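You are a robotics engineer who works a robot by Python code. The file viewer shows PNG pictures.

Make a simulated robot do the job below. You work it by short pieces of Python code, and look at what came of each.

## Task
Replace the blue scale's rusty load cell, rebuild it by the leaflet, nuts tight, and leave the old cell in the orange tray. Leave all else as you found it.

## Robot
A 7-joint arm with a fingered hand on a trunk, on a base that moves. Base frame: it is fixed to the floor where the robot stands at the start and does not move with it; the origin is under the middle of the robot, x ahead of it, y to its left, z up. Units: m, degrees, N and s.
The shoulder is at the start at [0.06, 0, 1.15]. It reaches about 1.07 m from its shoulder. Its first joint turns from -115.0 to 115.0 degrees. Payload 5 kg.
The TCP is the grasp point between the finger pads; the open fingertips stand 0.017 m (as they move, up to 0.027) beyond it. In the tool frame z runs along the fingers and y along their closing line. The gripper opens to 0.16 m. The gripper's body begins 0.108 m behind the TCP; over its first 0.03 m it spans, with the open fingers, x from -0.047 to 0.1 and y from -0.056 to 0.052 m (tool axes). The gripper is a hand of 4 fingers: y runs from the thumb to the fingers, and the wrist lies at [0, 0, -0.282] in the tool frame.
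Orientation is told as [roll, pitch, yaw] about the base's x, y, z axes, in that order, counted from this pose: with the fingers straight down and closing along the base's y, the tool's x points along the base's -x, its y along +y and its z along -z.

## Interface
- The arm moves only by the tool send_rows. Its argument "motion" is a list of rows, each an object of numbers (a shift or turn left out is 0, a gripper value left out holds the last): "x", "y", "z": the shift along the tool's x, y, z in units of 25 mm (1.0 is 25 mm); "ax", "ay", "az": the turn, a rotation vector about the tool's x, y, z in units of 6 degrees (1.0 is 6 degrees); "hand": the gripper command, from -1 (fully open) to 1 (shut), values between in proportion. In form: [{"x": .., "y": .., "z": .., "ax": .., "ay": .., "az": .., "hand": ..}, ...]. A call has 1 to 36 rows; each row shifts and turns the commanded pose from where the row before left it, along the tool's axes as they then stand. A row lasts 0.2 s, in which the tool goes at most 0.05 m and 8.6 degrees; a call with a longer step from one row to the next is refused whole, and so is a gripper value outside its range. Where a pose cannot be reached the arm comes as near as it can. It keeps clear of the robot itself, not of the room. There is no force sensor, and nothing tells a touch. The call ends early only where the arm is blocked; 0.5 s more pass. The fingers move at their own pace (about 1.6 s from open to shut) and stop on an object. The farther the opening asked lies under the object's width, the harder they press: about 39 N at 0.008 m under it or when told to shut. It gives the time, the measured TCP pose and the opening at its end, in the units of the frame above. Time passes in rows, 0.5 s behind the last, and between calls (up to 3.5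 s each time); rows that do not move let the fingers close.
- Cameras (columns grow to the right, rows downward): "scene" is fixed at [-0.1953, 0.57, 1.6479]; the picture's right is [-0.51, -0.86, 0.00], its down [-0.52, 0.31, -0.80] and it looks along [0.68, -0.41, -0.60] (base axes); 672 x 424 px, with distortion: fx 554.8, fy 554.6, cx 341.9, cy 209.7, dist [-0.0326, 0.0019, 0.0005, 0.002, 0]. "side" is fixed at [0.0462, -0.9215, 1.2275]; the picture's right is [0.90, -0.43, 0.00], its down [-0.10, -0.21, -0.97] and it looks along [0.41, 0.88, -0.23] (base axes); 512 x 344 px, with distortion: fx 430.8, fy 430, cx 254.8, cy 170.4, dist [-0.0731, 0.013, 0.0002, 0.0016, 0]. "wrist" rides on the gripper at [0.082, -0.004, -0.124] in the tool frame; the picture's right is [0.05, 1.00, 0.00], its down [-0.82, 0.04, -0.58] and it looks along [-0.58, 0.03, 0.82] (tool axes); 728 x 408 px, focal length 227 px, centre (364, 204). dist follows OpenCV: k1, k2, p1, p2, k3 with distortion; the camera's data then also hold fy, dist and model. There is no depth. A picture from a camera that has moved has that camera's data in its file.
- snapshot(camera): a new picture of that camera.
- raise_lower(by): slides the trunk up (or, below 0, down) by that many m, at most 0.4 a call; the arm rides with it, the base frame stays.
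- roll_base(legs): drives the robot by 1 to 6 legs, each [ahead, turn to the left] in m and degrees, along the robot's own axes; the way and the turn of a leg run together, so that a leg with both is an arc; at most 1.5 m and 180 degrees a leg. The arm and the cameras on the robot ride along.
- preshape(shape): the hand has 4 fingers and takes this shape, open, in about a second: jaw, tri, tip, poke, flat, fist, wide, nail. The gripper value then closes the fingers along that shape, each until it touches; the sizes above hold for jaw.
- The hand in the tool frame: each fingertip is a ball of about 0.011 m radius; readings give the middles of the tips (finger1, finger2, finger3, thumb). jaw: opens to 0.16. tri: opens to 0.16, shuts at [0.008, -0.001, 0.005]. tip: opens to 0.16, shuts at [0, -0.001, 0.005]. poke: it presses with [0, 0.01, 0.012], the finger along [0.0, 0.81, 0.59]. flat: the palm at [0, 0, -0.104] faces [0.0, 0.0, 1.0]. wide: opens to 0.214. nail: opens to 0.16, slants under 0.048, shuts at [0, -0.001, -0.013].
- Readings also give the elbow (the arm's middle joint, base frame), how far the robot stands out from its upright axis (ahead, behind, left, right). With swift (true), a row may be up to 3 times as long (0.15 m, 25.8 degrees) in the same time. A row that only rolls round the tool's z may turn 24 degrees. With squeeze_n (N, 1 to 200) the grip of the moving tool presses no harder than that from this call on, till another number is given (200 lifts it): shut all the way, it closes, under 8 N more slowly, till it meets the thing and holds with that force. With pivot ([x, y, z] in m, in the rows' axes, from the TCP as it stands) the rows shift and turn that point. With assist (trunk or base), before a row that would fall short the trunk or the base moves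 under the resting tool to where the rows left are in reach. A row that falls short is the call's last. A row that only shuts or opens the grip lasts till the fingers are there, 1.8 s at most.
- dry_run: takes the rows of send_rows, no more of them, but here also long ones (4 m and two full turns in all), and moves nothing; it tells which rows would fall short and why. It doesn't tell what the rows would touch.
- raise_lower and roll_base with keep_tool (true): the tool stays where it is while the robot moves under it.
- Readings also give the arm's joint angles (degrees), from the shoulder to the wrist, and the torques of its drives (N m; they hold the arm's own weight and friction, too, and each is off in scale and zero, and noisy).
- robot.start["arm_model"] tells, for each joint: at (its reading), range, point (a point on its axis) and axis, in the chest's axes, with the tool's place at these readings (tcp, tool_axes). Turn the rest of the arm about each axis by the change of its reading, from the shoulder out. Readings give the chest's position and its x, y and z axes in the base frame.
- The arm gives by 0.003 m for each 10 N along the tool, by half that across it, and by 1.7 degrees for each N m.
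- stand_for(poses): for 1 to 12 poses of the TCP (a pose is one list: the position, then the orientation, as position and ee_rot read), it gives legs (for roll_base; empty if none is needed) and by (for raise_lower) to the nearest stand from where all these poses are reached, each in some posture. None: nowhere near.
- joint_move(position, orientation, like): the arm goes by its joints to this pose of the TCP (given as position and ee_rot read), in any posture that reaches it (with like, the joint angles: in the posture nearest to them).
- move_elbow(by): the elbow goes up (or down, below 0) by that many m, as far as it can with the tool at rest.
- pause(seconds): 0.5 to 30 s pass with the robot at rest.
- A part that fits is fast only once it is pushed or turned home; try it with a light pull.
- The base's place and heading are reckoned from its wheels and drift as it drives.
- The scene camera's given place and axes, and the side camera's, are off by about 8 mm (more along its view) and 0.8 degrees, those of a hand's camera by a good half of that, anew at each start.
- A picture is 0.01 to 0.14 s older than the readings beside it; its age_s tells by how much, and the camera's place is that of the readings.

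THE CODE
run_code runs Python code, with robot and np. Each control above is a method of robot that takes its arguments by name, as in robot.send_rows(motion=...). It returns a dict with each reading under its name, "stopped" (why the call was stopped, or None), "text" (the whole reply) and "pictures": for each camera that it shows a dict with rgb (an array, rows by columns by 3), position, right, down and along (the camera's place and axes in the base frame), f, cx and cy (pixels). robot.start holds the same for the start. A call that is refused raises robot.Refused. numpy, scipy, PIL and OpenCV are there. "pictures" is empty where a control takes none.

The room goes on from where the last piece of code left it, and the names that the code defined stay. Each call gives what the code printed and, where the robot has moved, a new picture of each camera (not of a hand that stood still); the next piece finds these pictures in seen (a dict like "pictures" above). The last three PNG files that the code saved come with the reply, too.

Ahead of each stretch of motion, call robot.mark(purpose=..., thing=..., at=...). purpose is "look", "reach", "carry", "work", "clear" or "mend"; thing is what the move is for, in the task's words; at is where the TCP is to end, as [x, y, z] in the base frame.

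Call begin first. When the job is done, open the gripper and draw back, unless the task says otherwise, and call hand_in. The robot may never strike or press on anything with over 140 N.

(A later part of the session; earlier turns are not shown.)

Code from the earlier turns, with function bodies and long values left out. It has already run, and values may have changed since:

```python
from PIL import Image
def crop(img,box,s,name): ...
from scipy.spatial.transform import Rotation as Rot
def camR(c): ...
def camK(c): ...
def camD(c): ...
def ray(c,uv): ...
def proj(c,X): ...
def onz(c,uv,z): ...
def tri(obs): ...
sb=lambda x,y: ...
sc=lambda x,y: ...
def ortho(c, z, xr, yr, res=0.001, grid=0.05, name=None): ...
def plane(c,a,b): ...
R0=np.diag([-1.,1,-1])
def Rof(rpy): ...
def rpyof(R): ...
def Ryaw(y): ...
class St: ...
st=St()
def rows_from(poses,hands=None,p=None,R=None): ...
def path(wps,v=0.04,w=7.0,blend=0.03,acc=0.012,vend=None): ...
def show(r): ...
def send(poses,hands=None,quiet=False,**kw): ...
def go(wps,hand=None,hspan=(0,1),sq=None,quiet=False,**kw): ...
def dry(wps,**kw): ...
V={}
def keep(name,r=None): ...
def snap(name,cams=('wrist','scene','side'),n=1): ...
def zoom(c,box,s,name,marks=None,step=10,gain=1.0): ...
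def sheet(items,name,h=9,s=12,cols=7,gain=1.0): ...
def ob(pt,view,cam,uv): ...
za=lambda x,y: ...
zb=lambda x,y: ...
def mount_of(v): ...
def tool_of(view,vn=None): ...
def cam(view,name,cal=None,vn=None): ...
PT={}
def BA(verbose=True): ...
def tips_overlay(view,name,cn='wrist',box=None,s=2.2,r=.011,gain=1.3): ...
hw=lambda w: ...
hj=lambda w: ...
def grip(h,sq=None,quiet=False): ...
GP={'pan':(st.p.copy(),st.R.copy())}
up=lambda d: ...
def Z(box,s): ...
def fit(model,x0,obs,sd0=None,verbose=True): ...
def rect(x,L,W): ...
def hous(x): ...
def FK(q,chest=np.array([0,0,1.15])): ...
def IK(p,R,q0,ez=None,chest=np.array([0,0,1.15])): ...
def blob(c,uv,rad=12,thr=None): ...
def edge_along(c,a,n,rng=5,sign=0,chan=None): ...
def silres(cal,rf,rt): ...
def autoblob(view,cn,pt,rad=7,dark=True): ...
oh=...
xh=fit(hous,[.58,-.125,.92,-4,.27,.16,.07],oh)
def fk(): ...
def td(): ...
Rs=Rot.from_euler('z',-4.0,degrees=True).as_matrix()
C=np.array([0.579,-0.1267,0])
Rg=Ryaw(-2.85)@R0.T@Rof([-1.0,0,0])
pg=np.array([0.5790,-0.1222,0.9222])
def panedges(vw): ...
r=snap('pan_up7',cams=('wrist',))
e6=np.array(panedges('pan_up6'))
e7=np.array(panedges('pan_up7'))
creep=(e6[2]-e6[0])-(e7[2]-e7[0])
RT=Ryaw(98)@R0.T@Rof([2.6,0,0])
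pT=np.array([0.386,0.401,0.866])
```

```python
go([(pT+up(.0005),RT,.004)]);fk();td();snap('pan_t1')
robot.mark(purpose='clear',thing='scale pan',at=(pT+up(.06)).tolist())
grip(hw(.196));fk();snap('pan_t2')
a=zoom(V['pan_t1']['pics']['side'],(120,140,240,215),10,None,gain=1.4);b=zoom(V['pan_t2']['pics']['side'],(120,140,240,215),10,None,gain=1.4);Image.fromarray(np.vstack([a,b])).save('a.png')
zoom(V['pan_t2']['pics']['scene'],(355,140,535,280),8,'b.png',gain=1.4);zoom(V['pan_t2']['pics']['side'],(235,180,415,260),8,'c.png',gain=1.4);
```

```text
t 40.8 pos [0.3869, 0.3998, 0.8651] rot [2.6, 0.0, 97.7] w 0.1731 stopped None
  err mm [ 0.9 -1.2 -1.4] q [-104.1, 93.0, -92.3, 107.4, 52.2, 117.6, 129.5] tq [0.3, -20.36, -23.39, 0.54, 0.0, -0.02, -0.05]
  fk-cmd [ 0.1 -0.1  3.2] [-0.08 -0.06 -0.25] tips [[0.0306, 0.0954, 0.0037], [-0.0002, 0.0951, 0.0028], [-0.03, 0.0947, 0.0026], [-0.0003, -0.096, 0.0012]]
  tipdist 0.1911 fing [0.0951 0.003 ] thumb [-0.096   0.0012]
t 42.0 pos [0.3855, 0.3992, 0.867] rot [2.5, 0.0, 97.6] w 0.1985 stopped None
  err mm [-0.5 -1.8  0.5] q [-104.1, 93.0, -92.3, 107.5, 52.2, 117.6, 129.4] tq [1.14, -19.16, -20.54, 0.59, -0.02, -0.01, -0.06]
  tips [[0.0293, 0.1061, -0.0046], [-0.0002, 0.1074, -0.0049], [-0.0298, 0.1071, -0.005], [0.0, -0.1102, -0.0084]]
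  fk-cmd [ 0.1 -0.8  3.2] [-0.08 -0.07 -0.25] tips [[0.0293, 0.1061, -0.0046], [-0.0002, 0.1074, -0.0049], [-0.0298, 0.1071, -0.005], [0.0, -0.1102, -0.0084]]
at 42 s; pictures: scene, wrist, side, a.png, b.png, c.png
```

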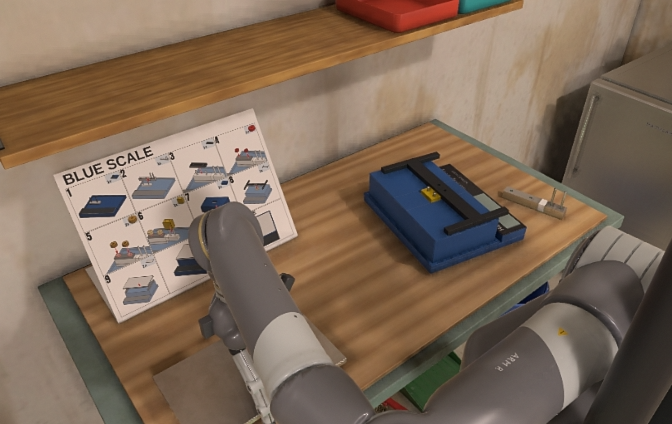

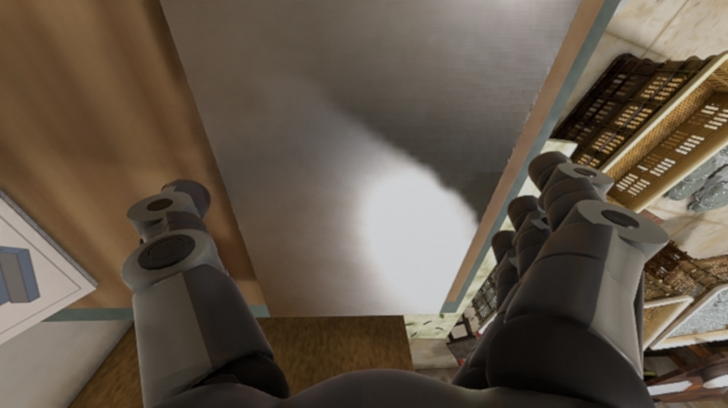

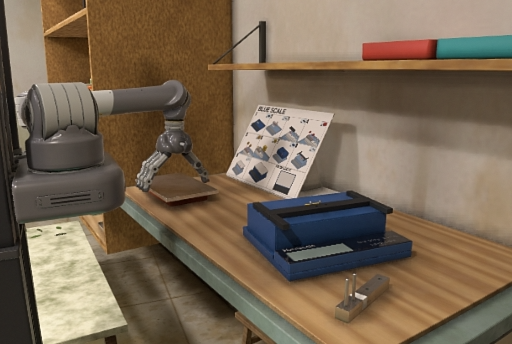

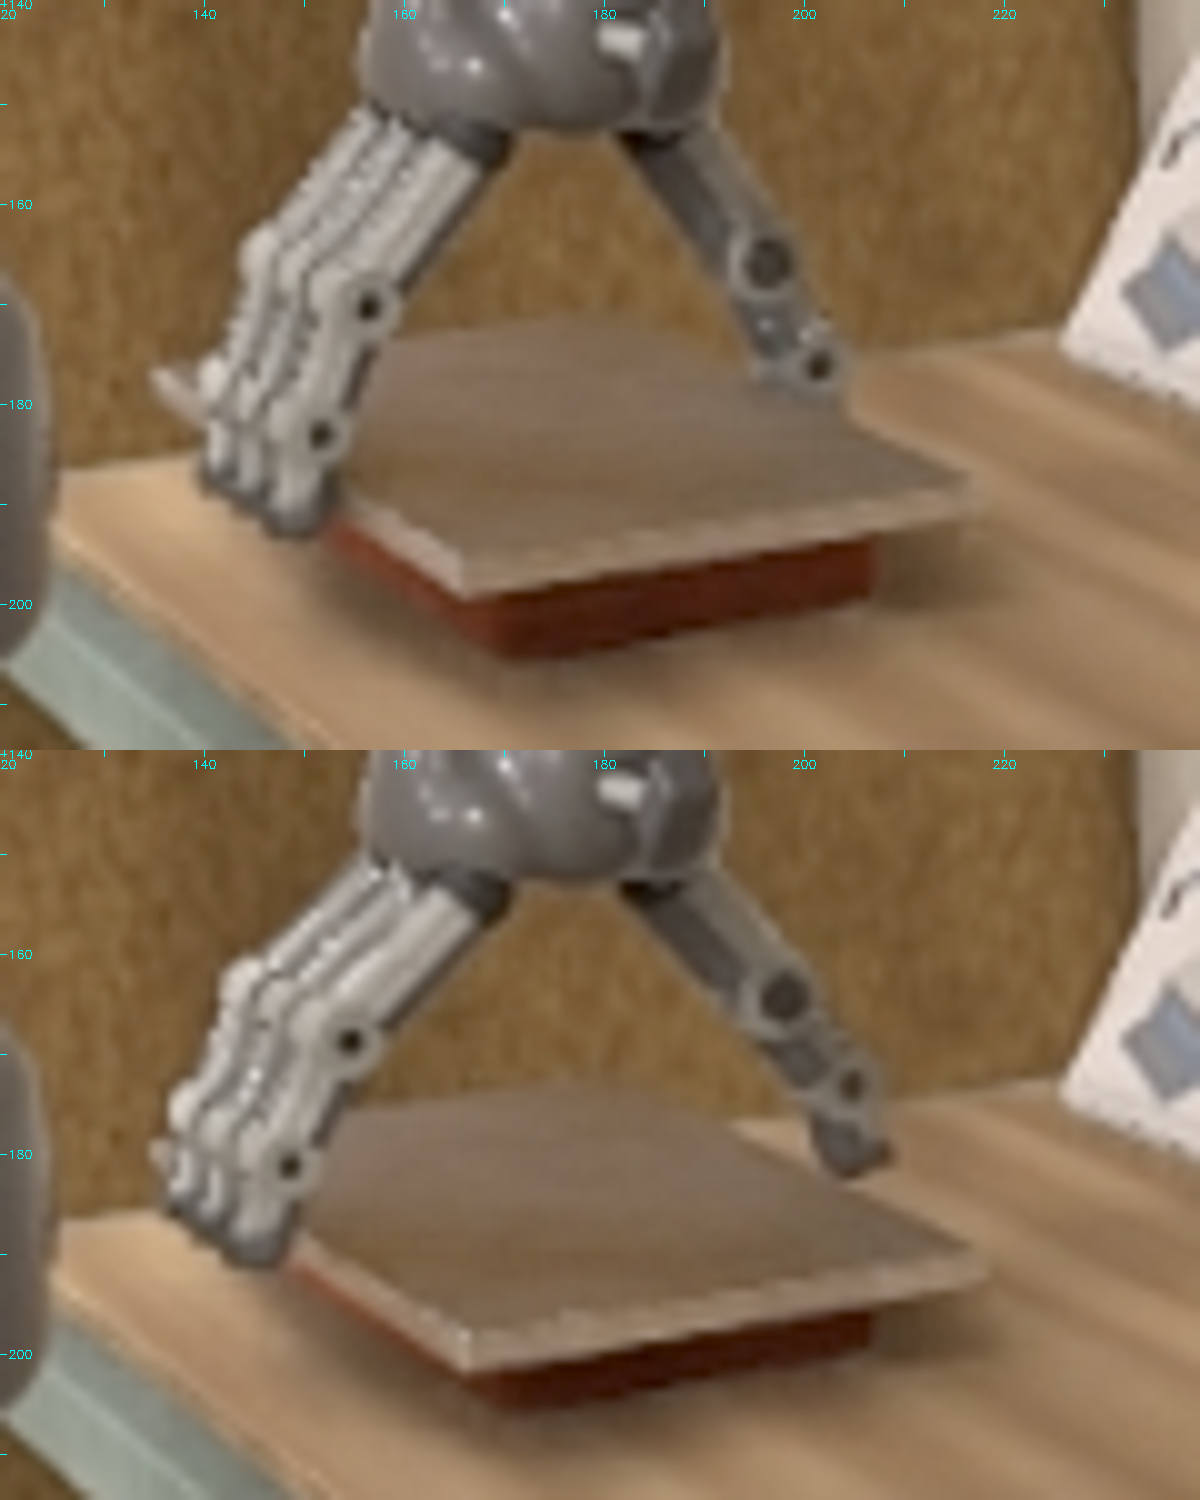

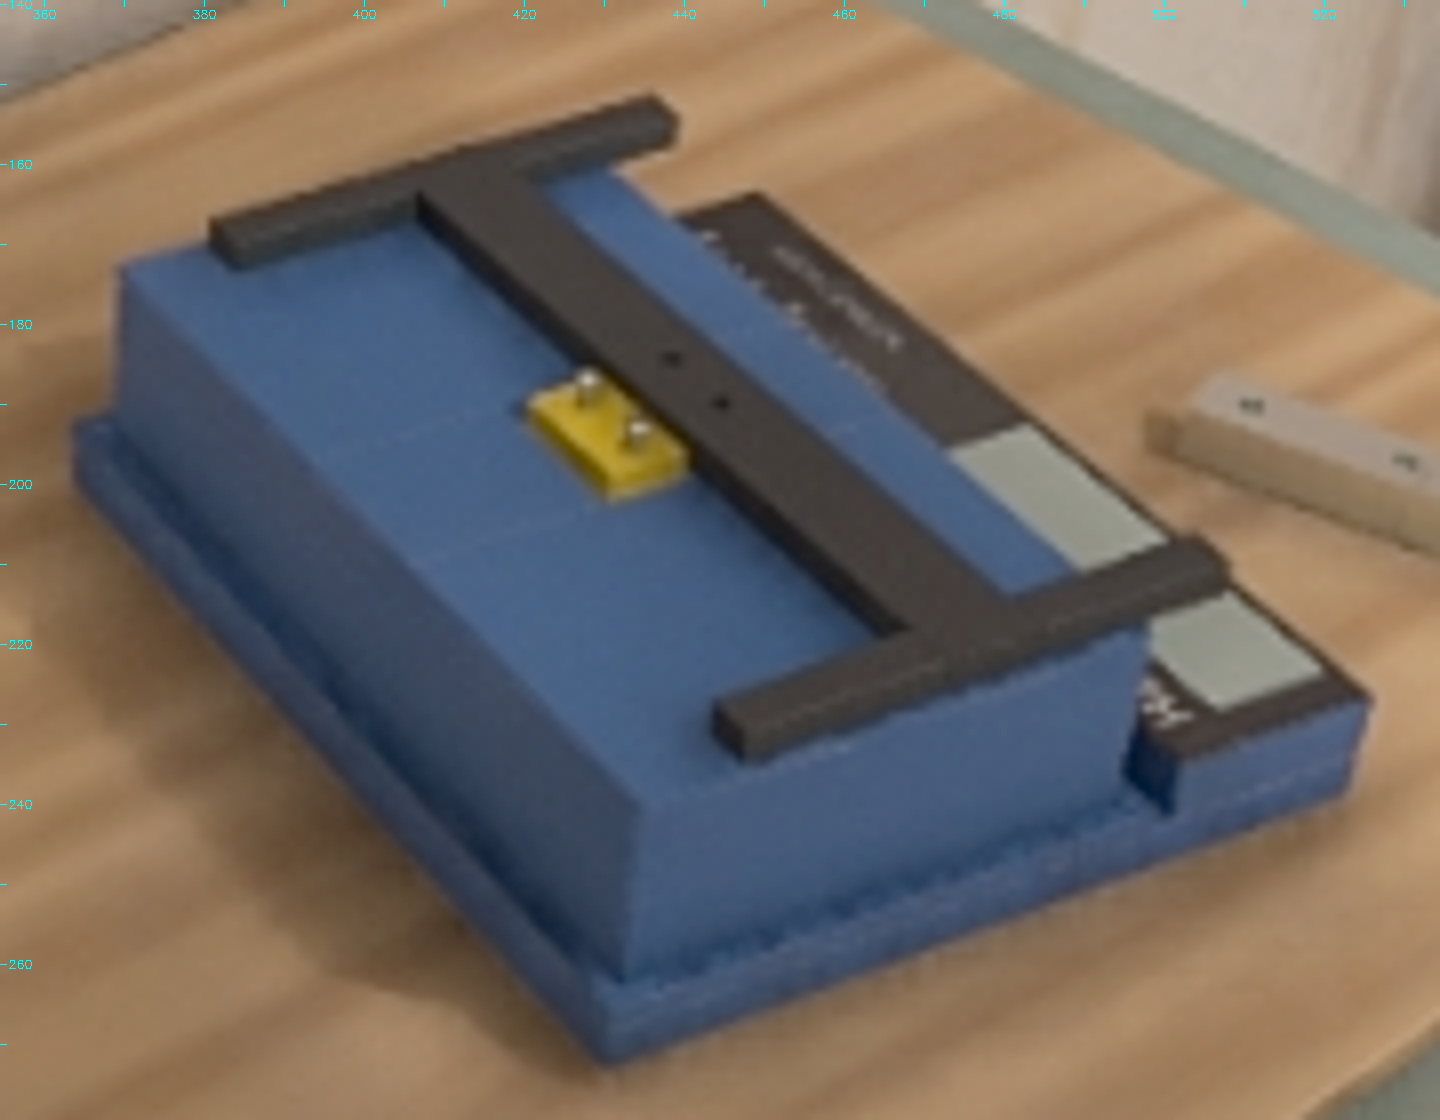

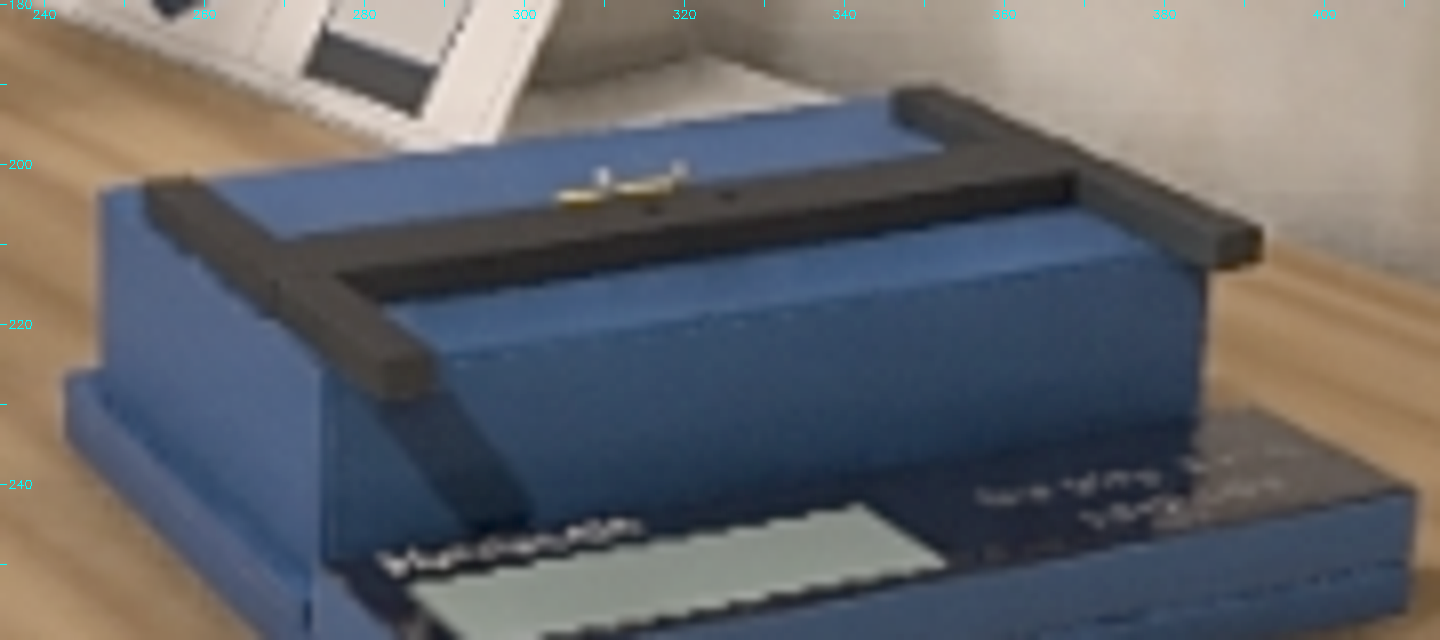

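```python
zc=Z((355,140),8);zs=Z((235,180),8);v='pan_t2'
oh2=oh[:2]+[('++',v,'scene',zc(118,267)),('-+',v,'scene',zc(641,808)),('b-+',v,'scene',zc(628,983)),('b++',v,'scene',zc(109,424)),('-+',v,'side',zs(101,191)),('--',v,'side',zs(323,368)),('b-+',v,'side',zs(103,374))]
xh=fit(hous,xh,oh2)
c1=cam(v,'scene');c2=cam(v,'side')
for n,a,b in [('pin-x',(639,431),(603,176)),('pin+x',(588,379),(679,168)),('hole-x',(721,403),(654,209)),('hole+x',(671,358),(727,197)),('arm -x+y out',(742,732),(142,182)),('arm -x+y in',(713,704),(190,176)),('arm -x-y out',(1232,565),(388,366)),('arm+x-y out',(655,93),(1263,230)),('arm+x+y out',(209,221),(938,85)),('bar+x+y',(417,195),(945,148)),('bar-x-y',(1008,597),(335,277)),('base-x+y top',(607,1008),(63,378)),('spacer-x+y',(610,484),(553,194))]:
    X,e=tri([(c1,zc(*a)),(c2,zs(*b))]);print(n,X,e,Rs.T@(X-C))
Rh=Ryaw(176);ph=np.array([0.579,-0.1277,0.905]);pH=np.array([0.515,0.135,0.89])
dry([(pT+up(.06),RT),((0.5,0.15,0.99),Ryaw(135)),(ph+up(.085),Rh),(ph,Rh),(ph+up(.1),Rh),(pH+up(.11),Rh),(pH,Rh)])
```

```text
x [ 0.579  -0.1274  0.919  -4.1757  0.2788  0.1636  0.0585] 
sd [0.0006 0.001  0.0005 0.1438 0.0007 0.0022 0.0008] 
res [-0.3 -0.3  0.2  0.4 -0.3  0.   0.5 -0.1 -0.7 -0.7  0.1  0.3 -0.1  0.1 -0.2  0.3 -0.2  0.3]
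pin-x [ 0.5645 -0.1257  0.9321] [0.0009, 0.0009] [-0.0145 -0.      0.9321]
pin+x [ 0.59   -0.1279  0.9325] [0.0002, 0.0002] [ 0.0111 -0.0004  0.9325]
hole-x [ 0.5636 -0.1546  0.9311] [0.0002, 0.0002] [-0.0134 -0.0289  0.9311]
hole+x [ 0.5875 -0.1559  0.9317] [0.0001, 0.0001] [ 0.0105 -0.0285  0.9317]
arm -x+y out [ 0.446  -0.0656  0.9308] [0.0003, 0.0003] [-0.1369  0.0516  0.9308]
arm -x+y in [ 0.4601 -0.0673  0.9305] [0.0006, 0.0006] [-0.1228  0.0509  0.9305]
arm -x-y out [ 0.4368 -0.2276  0.9287] [0.0007, 0.0007] [-0.1348 -0.1106  0.9287]
arm+x-y out [ 0.7059 -0.2448  0.9306] [0.0001, 0.0001] [ 0.1349 -0.1089  0.9306]
arm+x+y out [ 0.7174 -0.0845  0.9303] [0.0006, 0.0006] [0.1351 0.0517 0.9303]
bar+x+y [ 0.6833 -0.1373  0.9335] [0.0058, 0.0058] [ 0.1048 -0.0033  0.9335]
bar-x-y [ 0.4559 -0.1645  0.9299] [0.0006, 0.0006] [-0.1202 -0.0463  0.9299]
base-x+y top [ 0.4385 -0.0255  0.8587] [0.0012, 0.0012] [-0.1472  0.0911  0.8587]
spacer-x+y [ 0.5571 -0.1108  0.9237] [0.0006, 0.0006] [-0.0229  0.0143  0.9237]
33 every row is in reach
fingertips at the last pose, as now bent (base frame): [[0.537, 0.025, 0.895], [0.507, 0.027, 0.895], [0.477, 0.029, 0.895], [0.522, 0.243, 0.898]]
at 42 s; pictures: scene, wrist, side
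```

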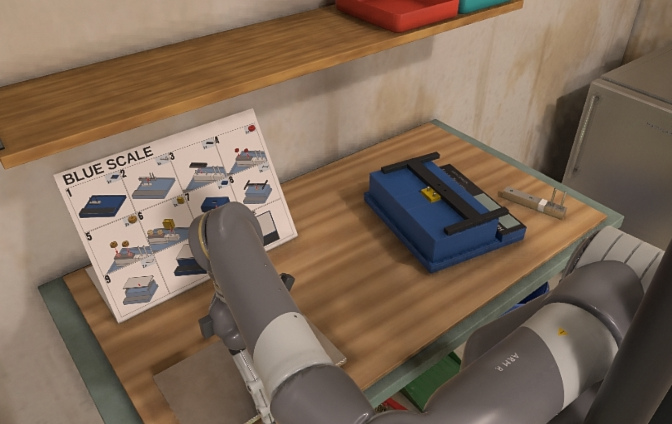

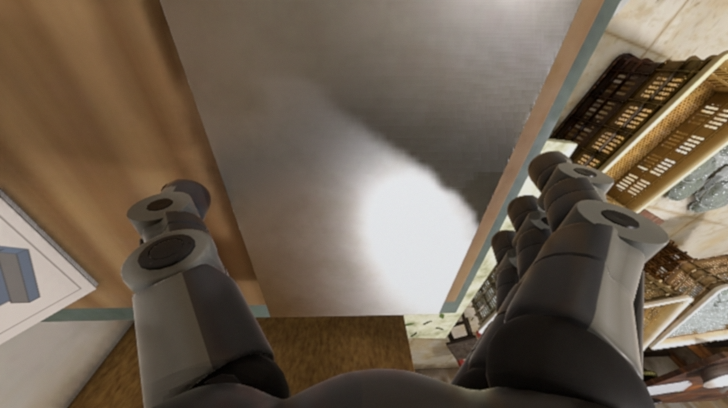

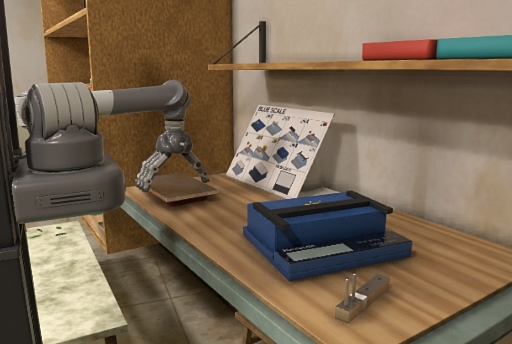

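```python
GP['panT']=(st.p.copy(),st.R.copy())
Rh=Ryaw(175.9)
robot.mark(purpose='reach',thing='scale housing',at=[0.579,-0.128,0.906])
go([(pT+up(.07),RT,.025),((0.49,0.16,1.0),Ryaw(135),.045),((0.579,-0.1277,0.985),Rh,.045)],blend=.05,w=7.5);fk();snap('h0');print(st.last['elbow'])
w=cam('h0','wrist');m=hous(xh)
zoom(w,(130,0,630,340),3,'a.png',proj(w,list(m.values())+[PT[k] for k in ['holeA','holeB','dispA','dispB','base top -x-y','pinA','pinB']]),gain=1.3);
```

```text
t 46.3 pos [0.5776, -0.1305, 0.9832] rot [-0.1, 0.0, 175.7] w 0.1964 stopped None
  err mm [-1.4 -2.8 -1.8] q [-36.4, 50.9, -73.3, 103.1, 29.5, 81.8, 17.3] tq [0.6, -18.07, -15.88, -5.63, 0.04, -0.34, -0.04]
  fk-cmd [-0.9 -2.5 -0.7] [-0.2  -0.04 -0.21] tips [[0.0296, 0.1077, -0.0044], [-0.0001, 0.1081, -0.0061], [-0.0298, 0.1094, -0.0064], [-0.0003, -0.1105, -0.0078]]
[0.3307, 0.1499, 1.3874]
at 46 s; pictures: scene, wrist, side, a.png
```

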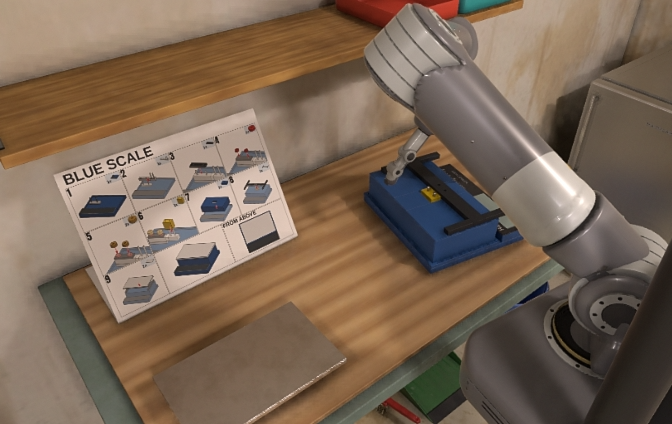

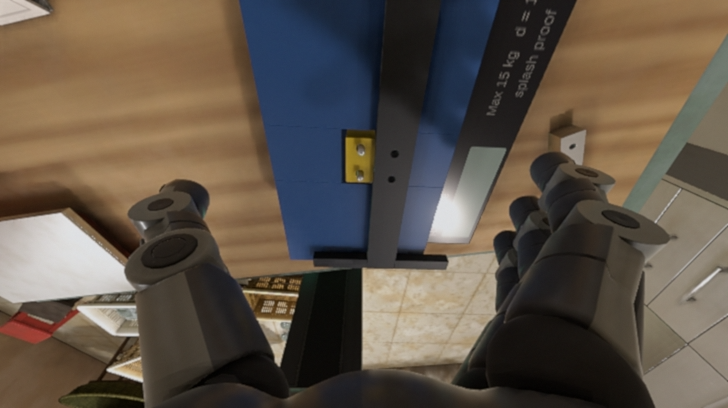

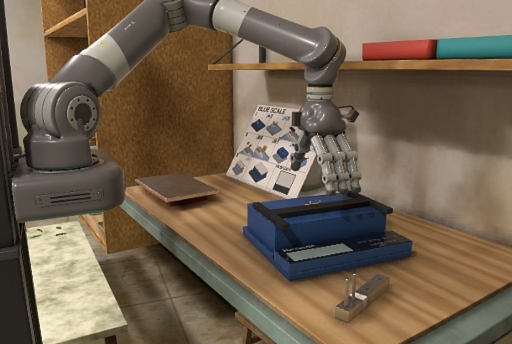

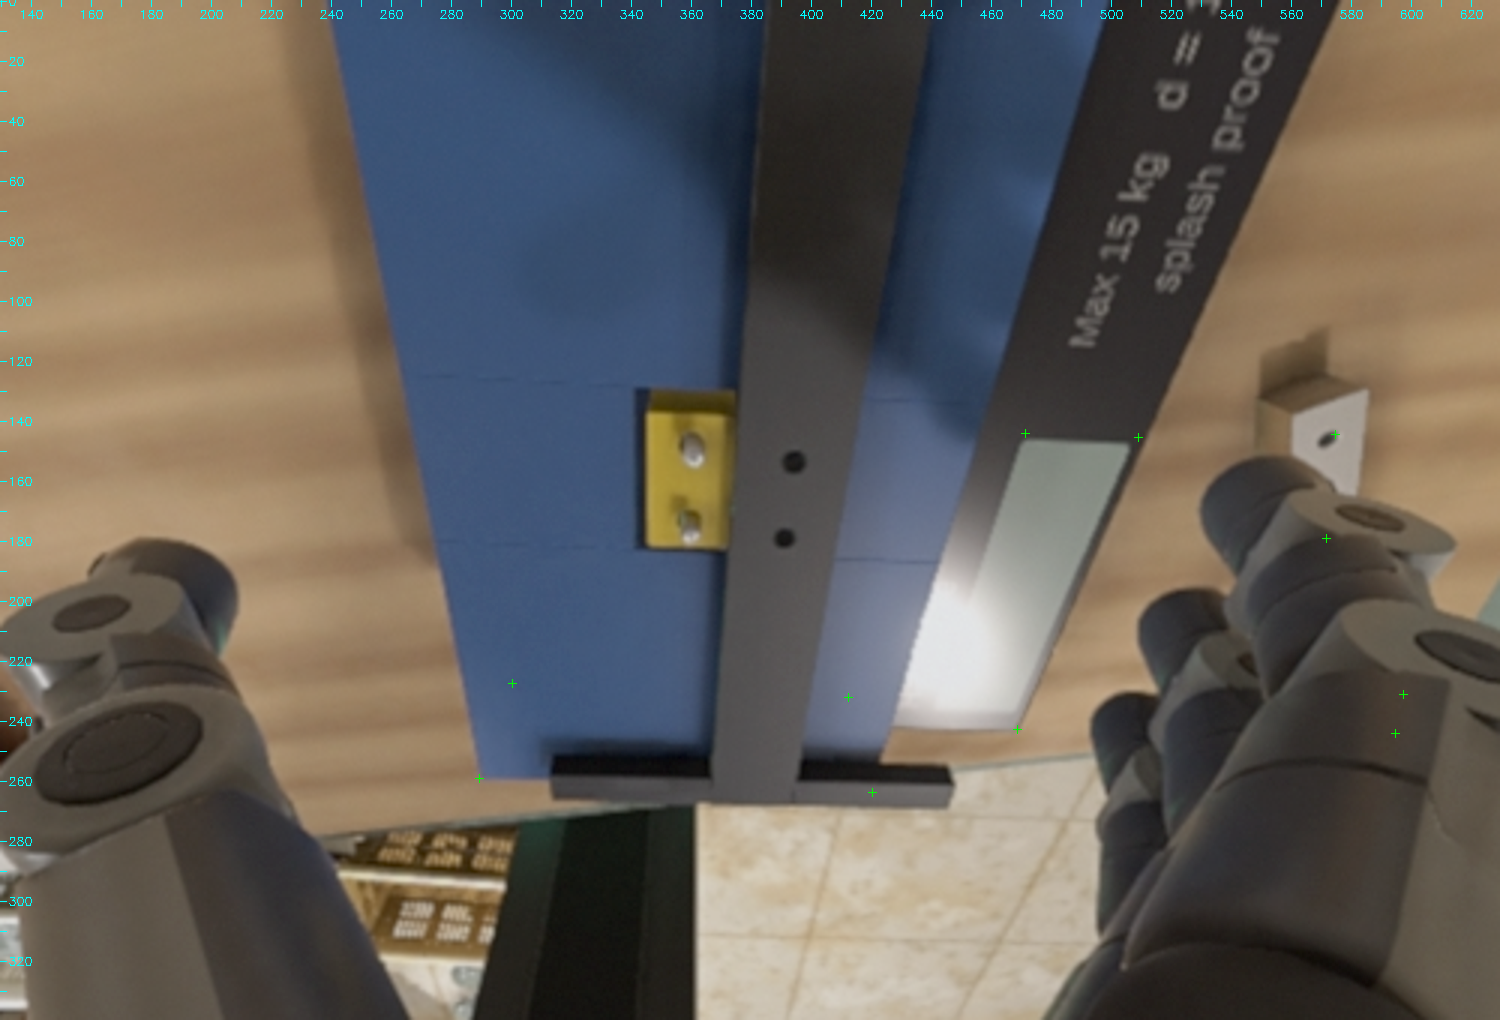

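```python
zw=Z((130,0),3)
ob('dispB','h0','wrist',zw(1021,438));ob('dispA','h0','wrist',zw(1133,443));ob('base top -x-y','h0','wrist',zw(1020,729));ob('holeB','h0','wrist',zw(1327,439))
for n,a,b,c in [('opin-',(639,431),(603,176),(690,529)),('opin+',(588,379),(679,168),(693,452)),('sph-',(721,403),(654,209),(784,538)),('sph+',(671,358),(727,197),(794,461)),('h-+',(641,808),(101,191),(479,778)),('sp-+',(742,732),(142,182),(552,799))]:
    ob(n,'pan_t2','scene',zc(*a));ob(n,'pan_t2','side',zs(*b));ob(n,'h0','wrist',zw(*c))
BA()
ph=np.array([0.5790,-0.1270,0.9075])
go([(ph+up(.001),Rh,.018)],hand=hw(.184),hspan=(0,.5));fk();td();snap('h1')
send([(ph+up(.001-.001*(i+1)/6),Rh) for i in range(6)],[1]*6,squeeze_n=28);fk();td();snap('h_grip')
GP['housing']=(st.p.copy(),st.R.copy())
```

```text
wrist [ 2.4236 -1.3607 -1.4226] [-0.1498 -0.3311 -0.1378] sd [0.3854 0.4415 0.378 ] [0.1093 0.0882 0.0856]
scene [-0.2752  1.9423  6.8425] [ 0.1696 -0.1673  0.0099] sd [3.5838 3.5474 4.0028] [0.1607 0.1643 0.135 ]
side [-5.7283 -8.954  -0.7656] [-0.3326 -0.2797 -0.2963] sd [2.9    2.5866 3.3367] [0.1865 0.1587 0.1405]
base top -x-y [ 0.4207 -0.2811  0.8705] [0.605  0.6212 0.9239]
base top+x-y [ 0.7129 -0.3011  0.8703] [0.7814 0.7208 0.9484]
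dispA [ 0.5678 -0.2862  0.8731] [0.4427 0.6046 0.8991]
dispB [ 0.5705 -0.2452  0.8731] [0.4138 0.5084 0.8844]
h-+ [ 0.4465 -0.0349  0.9181] [0.7465 0.6874 0.9238]
holeA [ 0.5132 -0.3954  0.8522] [0.5914 0.8081 0.8137]
holeB [ 0.5594 -0.3753  0.8523] [0.5043 0.7542 0.8319]
opin+ [ 0.5909 -0.1281  0.9309] [0.5014 0.4731 0.93  ]
opin- [ 0.5662 -0.1264  0.9296] [0.5891 0.4849 1.006 ]
pan -x+y [ 0.4456 -0.0313  0.9369] [0.5639 0.7278 0.8743]
pan -x-y [ 0.4338 -0.2022  0.936 ] [0.5407 0.5592 0.896 ]
pan+x+y [ 0.7243 -0.0512  0.937 ] [1.0969 0.638  0.9307]
pan+x-y [ 0.7136 -0.2213  0.9361] [0.8733 0.6207 0.8565]
pinA [ 0.4445 -0.4241  0.9001] [0.7374 0.9645 0.9481]
pinB [ 0.4668 -0.4149  0.8999] [0.7181 0.9275 0.9452]
sp-+ [ 0.4462 -0.067   0.9296] [0.7357 0.6476 0.8805]
sph+ [ 0.5876 -0.1561  0.9305] [0.4875 0.4756 0.9017]
sph- [ 0.5632 -0.1545  0.9302] [0.5233 0.4768 0.8762]
rms 0.25247829089176943 [(('pan -x-y', 's0', 'side'), array([-0.6, -1.1])), (('base top -x-y', 'h0', 'wrist'), array([-0.9,  0.2]))]
t 48.0 pos [0.5759, -0.1283, 0.9061] rot [0.0, 0.0, 175.6] w 0.1828 stopped None
  err mm [-3.1 -1.3 -2.4] q [-34.3, 57.0, -68.0, 105.7, 39.7, 74.7, 15.8] tq [0.66, -19.35, -16.71, -3.91, 0.04, -0.42, -0.07]
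  fk-cmd [-2.1 -0.8 -1.2] [-0.12 -0.02 -0.26] tips [[0.0298, 0.1024, -0.0008], [-0.0002, 0.1021, -0.0003], [-0.0301, 0.1023, -0.0009], [0.0004, -0.1046, -0.0035]]
  tipdist 0.2069 fing [ 0.1023 -0.0007] thumb [-0.1046 -0.0035]
t 50.3 pos [0.579, -0.1283, 0.9098] rot [-0.1, 0.1, 175.6] w 0.1623 stopped None
  err mm [ 0.  -1.3  2.3] q [-34.1, 56.8, -68.0, 105.4, 39.5, 74.9, 15.8] tq [0.62, -17.07, -14.24, -3.36, 0.17, -0.49, -0.02]
  fk-cmd [-0.2 -1.3  2. ] [-0.25  0.13 -0.24] tips [[0.0301, 0.0916, 0.006], [-0.0005, 0.0916, 0.0062], [-0.03, 0.0907, 0.0064], [0.0003, -0.0956, 0.0026]]
  tipdist 0.1869 fing [0.0913 0.0062] thumb [-0.0956  0.0026]
at 50 s; pictures: scene, wrist, side
```

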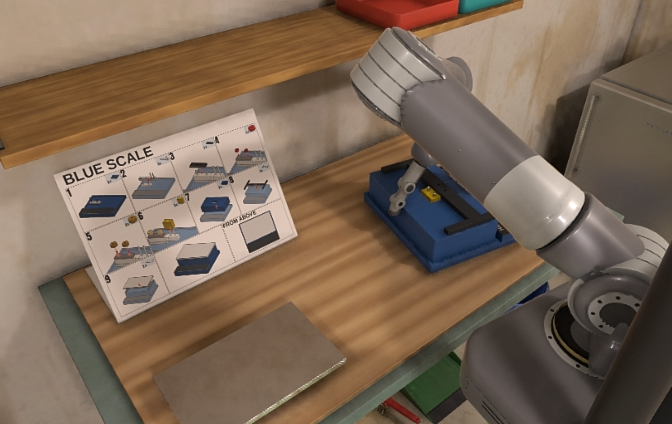

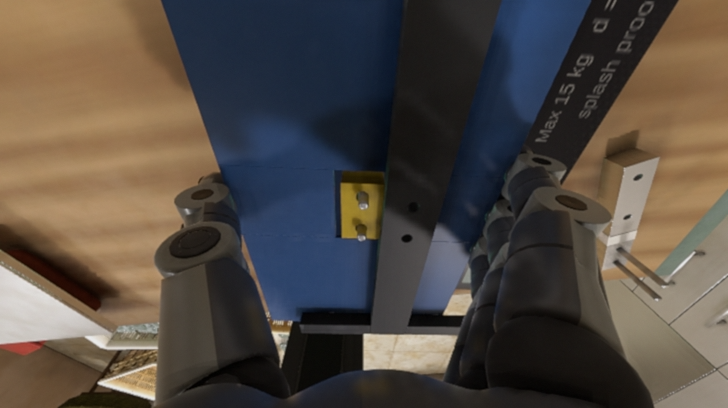

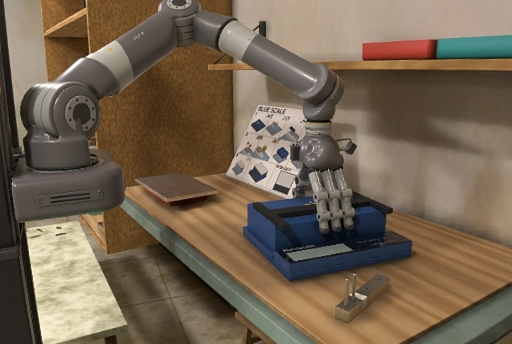

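```python
robot.mark(purpose='carry',thing='scale housing',at=[0.515,0.135,0.889])
go([(ph+up(.016),Rh,.005)]);fk();td();snap('h_up')
a=zoom(V['h_grip']['pics']['side'],(230,180,430,285),7,None,gain=1.4);b=zoom(V['h_up']['pics']['side'],(230,180,430,285),7,None,gain=1.4);Image.fromarray(np.vstack([a,b])).save('a.png')
```

```text
t 51.5 pos [0.5781, -0.1276, 0.9218] rot [-0.8, 0.0, 175.6] w 0.1587 stopped None
  err mm [-0.9 -0.6 -1.7] q [-34.1, 55.5, -68.6, 105.0, 37.6, 76.3, 15.9] tq [1.55, -18.39, -17.89, -4.89, -0.39, -0.97, -0.02]
  fk-cmd [-0.3 -1.2 -1. ] [-0.74  0.01 -0.22] tips [[0.0305, 0.0893, 0.0065], [0.0002, 0.0896, 0.0066], [-0.0295, 0.0888, 0.007], [-0.0002, -0.0925, 0.0041]]
  tipdist 0.1817 fing [0.0892 0.0067] thumb [-0.0925  0.0041]
at 52 s; pictures: scene, wrist, side, a.png
```

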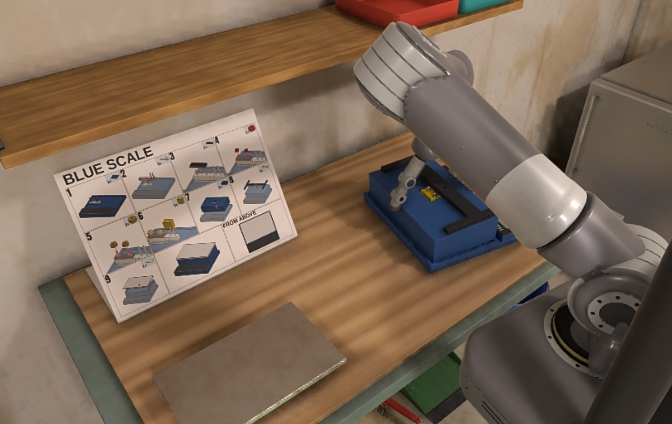

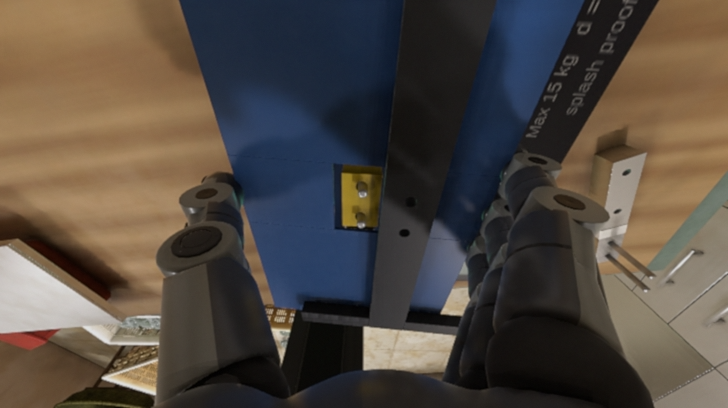

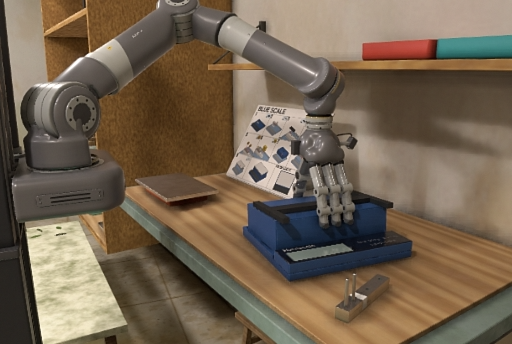

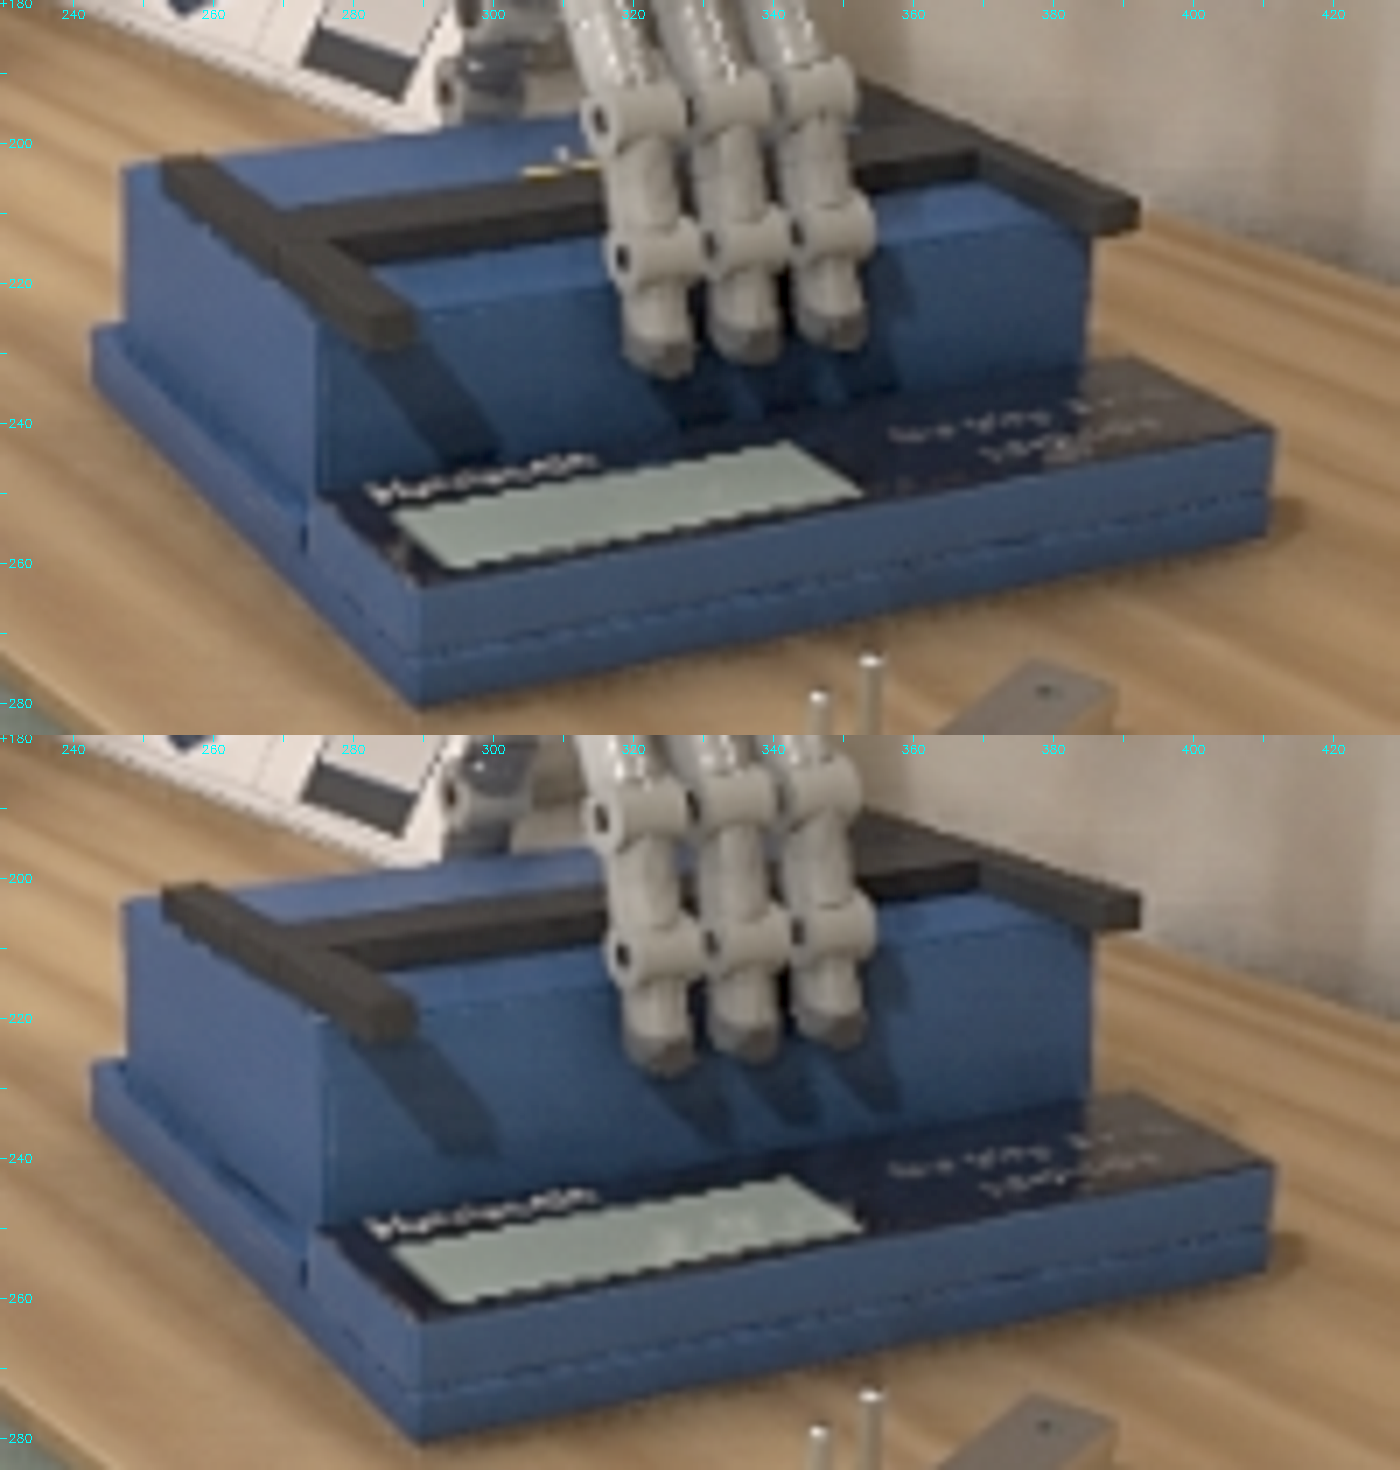

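```python
robot.mark(purpose='mend',thing='scale housing',at=[0.579,-0.128,0.907])
go([(ph+up(.006),Rh,.005)]);fk();td()
Rh2=Rh@R0.T@Rof([4,0,0]);ph2=np.array([0.5790,-0.1278,0.9070])
ps=path([(ph2+up(.001),Rh2,.003)],w=1.5)
send([(st.p,st.R)]*2+ps,[hw(.184)]*(2+len(ps)));fk();td();snap('h2')
zoom(V['h2']['pics']['side'],(230,180,430,285),7,'a.png',gain=1.4);
```

```text
t 52.4 pos [0.5783, -0.1294, 0.9196] rot [-1.5, 0.2, 175.7] w 0.1585 stopped None
  err mm [-0.7 -2.4  6.1] q [-33.3, 55.5, -67.9, 104.9, 38.2, 76.2, 15.3] tq [0.79, -14.5, -9.31, -3.67, -0.04, -0.78, 0.07]
  fk-cmd [ 0.7 -1.8  5.4] [-1.42  0.18 -0.17] tips [[0.0305, 0.0893, 0.0065], [-0.0001, 0.0886, 0.0056], [-0.0293, 0.09, 0.0066], [0.0009, -0.093, 0.0032]]
  tipdist 0.1823 fing [0.0893 0.0062] thumb [-0.093   0.0032]
t 61.5 pos [0.5793, -0.1266, 0.905] rot [3.8, -0.4, 175.7] w 0.1829 stopped None
  err mm [ 0.3  1.2 -3. ] q [-37.0, 58.6, -69.3, 105.7, 39.2, 72.6, 19.1] tq [1.78, -19.07, -16.61, -4.04, -0.14, -0.51, -0.13]
  fk-cmd [-0.2  0.5 -2.3] [-0.23 -0.27 -0.27] tips [[0.0298, 0.1027, -0.0005], [0.0005, 0.1035, -0.0007], [-0.0297, 0.1032, -0.0008], [-0.0003, -0.1048, -0.0029]]
  tipdist 0.2079 fing [ 0.1031 -0.0007] thumb [-0.1048 -0.0029]
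at 61 s; pictures: scene, wrist, side, a.png
```

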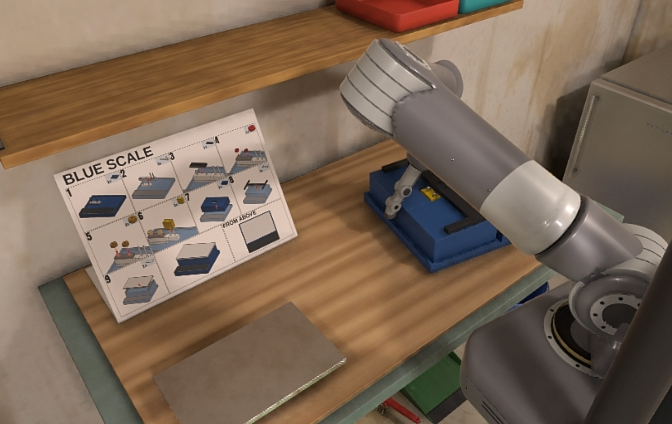

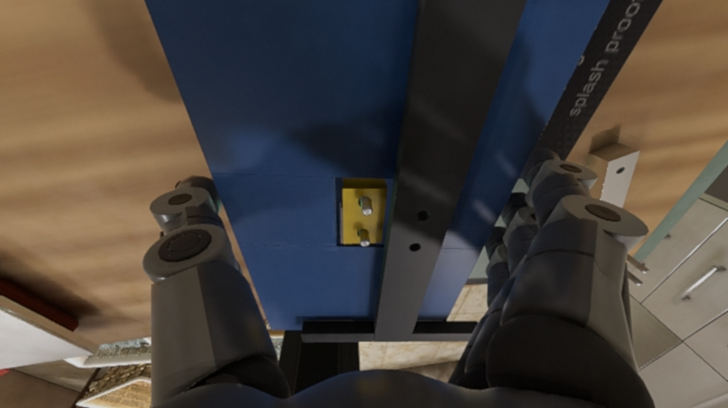

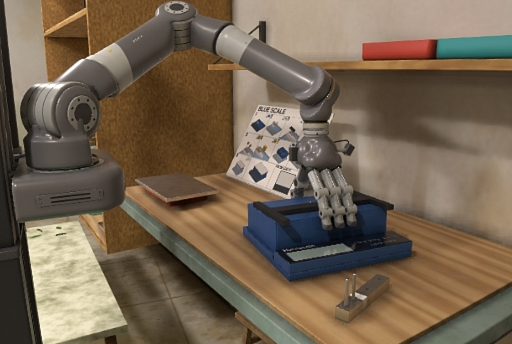

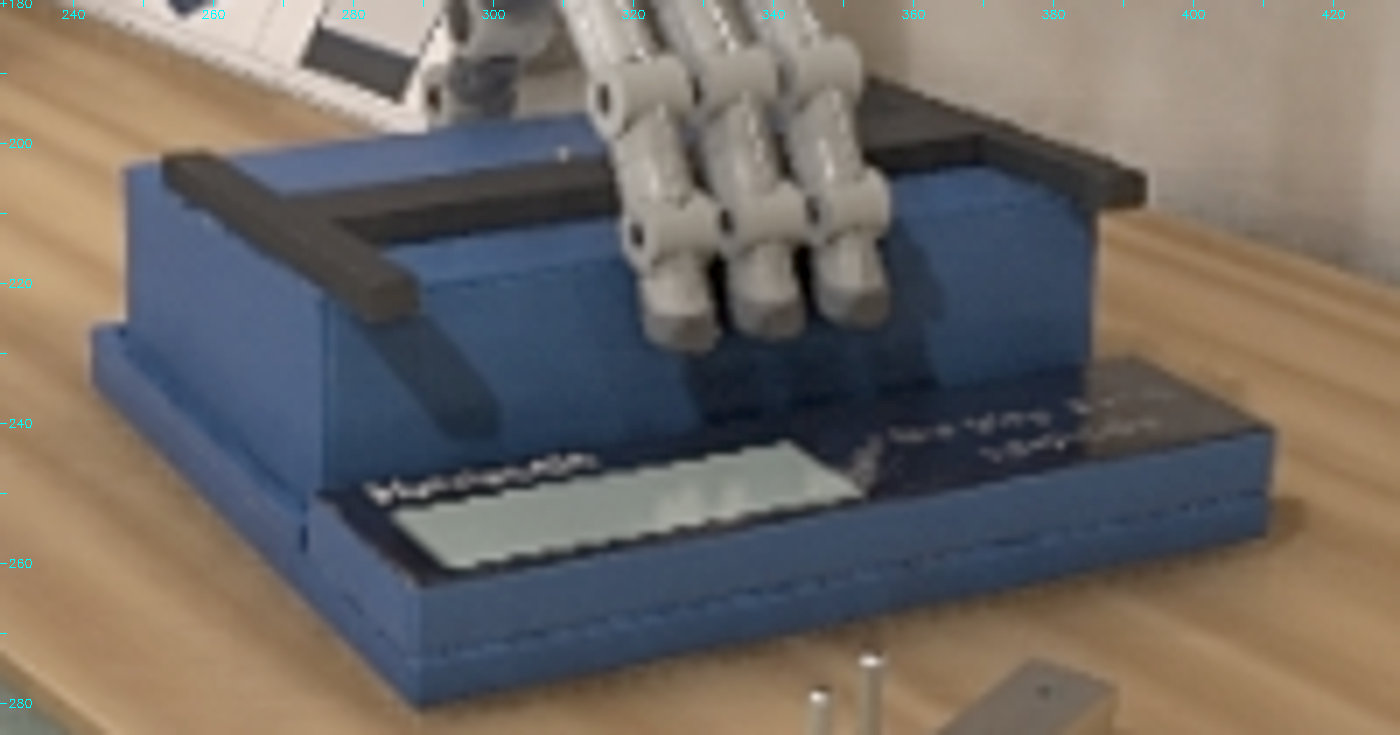

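```python
def path(wps,v=0.04,w=7.0,blend=0.03,acc=0.012):
    """wps: (p,R[,vmax]); smooth corners, ease in/out; w deg/row limit. per-row poses"""
    pts=[(st.p.copy(),st.R.copy(),v)]+[(np.array(a[0],float),a[1],a[2] if len(a)>2 else v) for a in wps]
    segs=[]
    for (a,A,_),(b,B,vb) in zip(pts[:-1],pts[1:]):
        rv=Rot.from_matrix(A.T@B).as_rotvec();L=max(np.linalg.norm(b-a),np.degrees(np.linalg.norm(rv))/w*vb,1e-6);segs.append((a,A,b,rv,L,vb))
    cum=np.r_[0,np.cumsum([s[4] for s in segs])]
    def at(s):
        i=min(max(np.searchsorted(cum,s,side='right')-1,0),len(segs)-1);a,A,b,rv,L,vb=segs[i];t=(s-cum[i])/L
        return a+(b-a)*t,A@Rot.from_rotvec(rv*t).as_matrix(),vb
    def pos(s):
        p,R,vb=at(s)
        for i in range(1,len(segs)):
            r=min(blend,segs[i-1][4]*.45,segs[i][4]*.45)
            if r>0 and abs(s-cum[i])<r:
                t=(s-cum[i]+r)/(2*r);p=(1-t)**2*at(cum[i]-r)[0]+2*t*(1-t)*segs[i][0]+t*t*at(cum[i]+r)[0]
        return p,R
    N=max(int(cum[-1]/0.0005),20);ss=np.linspace(0,cum[-1],N+1);ds=ss[1]
    vm=np.array([at(s)[2] for s in ss]);vm[0]=min(0.003,vm[0]);vm[-1]=min(0.003,vm[-1])
    for i in range(1,N+1): vm[i]=min(vm[i],np.sqrt(vm[i-1]**2+2*acc*ds))
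    for i in range(N-1,-1,-1): vm[i]=min(vm[i],np.sqrt(vm[i+1]**2+2*acc*ds))
    T=np.r_[0,np.cumsum(ds/((vm[1:]+vm[:-1])/2))];n=max(int(np.ceil(T[-1])),1)
    return [pos(min(np.interp(T[-1]*k/n,T,ss),cum[-1])) for k in range(1,n+1)]
ph2=st.p.copy()
send([(ph2+up(-.0005*(i+1)/5),Rh2) for i in range(5)],[1]*5,squeeze_n=38);fk();td();snap('h_grip2')
robot.mark(purpose='carry',thing='scale housing',at=[0.515,0.135,0.889])
go([(ph2+up(.013),Rh2,.005)]);fk();td();snap('h_up2')
a=zoom(V['h_grip2']['pics']['side'],(230,180,430,285),7,None,gain=1.4);b=zoom(V['h_up2']['pics']['side'],(230,180,430,285),7,None,gain=1.4);Image.fromarray(np.vstack([a,b])).save('a.png')
a=zoom(V['h_grip2']['pics']['wrist'],(130,100,630,345),3,None,gain=1.4);b=zoom(V['h_up2']['pics']['wrist'],(130,100,630,345),3,None,gain=1.4);Image.fromarray(np.vstack([a,b])).save('b.png')
```

```text
t 63.0 pos [0.5786, -0.129, 0.9064] rot [3.8, -0.3, 175.7] w 0.1694 stopped None
  err mm [-0.4 -1.2 -1.1] q [-37.0, 58.5, -69.4, 105.6, 39.1, 72.6, 19.0] tq [1.6, -17.97, -15.25, -3.5, -0.28, -0.74, -0.09]
  fk-cmd [ 0.8 -0.1 -0.2] [-0.17 -0.16 -0.1 ] tips [[0.0302, 0.095, 0.0042], [-0.0001, 0.0952, 0.0034], [-0.0297, 0.0943, 0.0036], [0.0003, -0.1, 0.0003]]
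  tipdist 0.1948 fing [0.0948 0.0037] thumb [-0.1     0.0003]
t 64.1 pos [0.5786, -0.1297, 0.9184] rot [3.8, 0.2, 175.7] w 0.1657 stopped None
  err mm [-0.4 -1.9 -2.6] q [-37.5, 57.2, -70.3, 105.9, 37.9, 73.0, 19.2] tq [1.02, -18.52, -18.18, -4.49, -0.18, -0.82, 0.0]
  fk-cmd [-0.3 -1.  -1.5] [-0.16  0.2  -0.22] tips [[0.0304, 0.0934, 0.0054], [-0.0003, 0.0925, 0.0045], [-0.0303, 0.0932, 0.0045], [-0.0004, -0.0945, 0.0032]]
  tipdist 0.1875 fing [0.093  0.0048] thumb [-0.0945  0.0032]
at 64 s; pictures: scene, wrist, side, a.png, b.png
```

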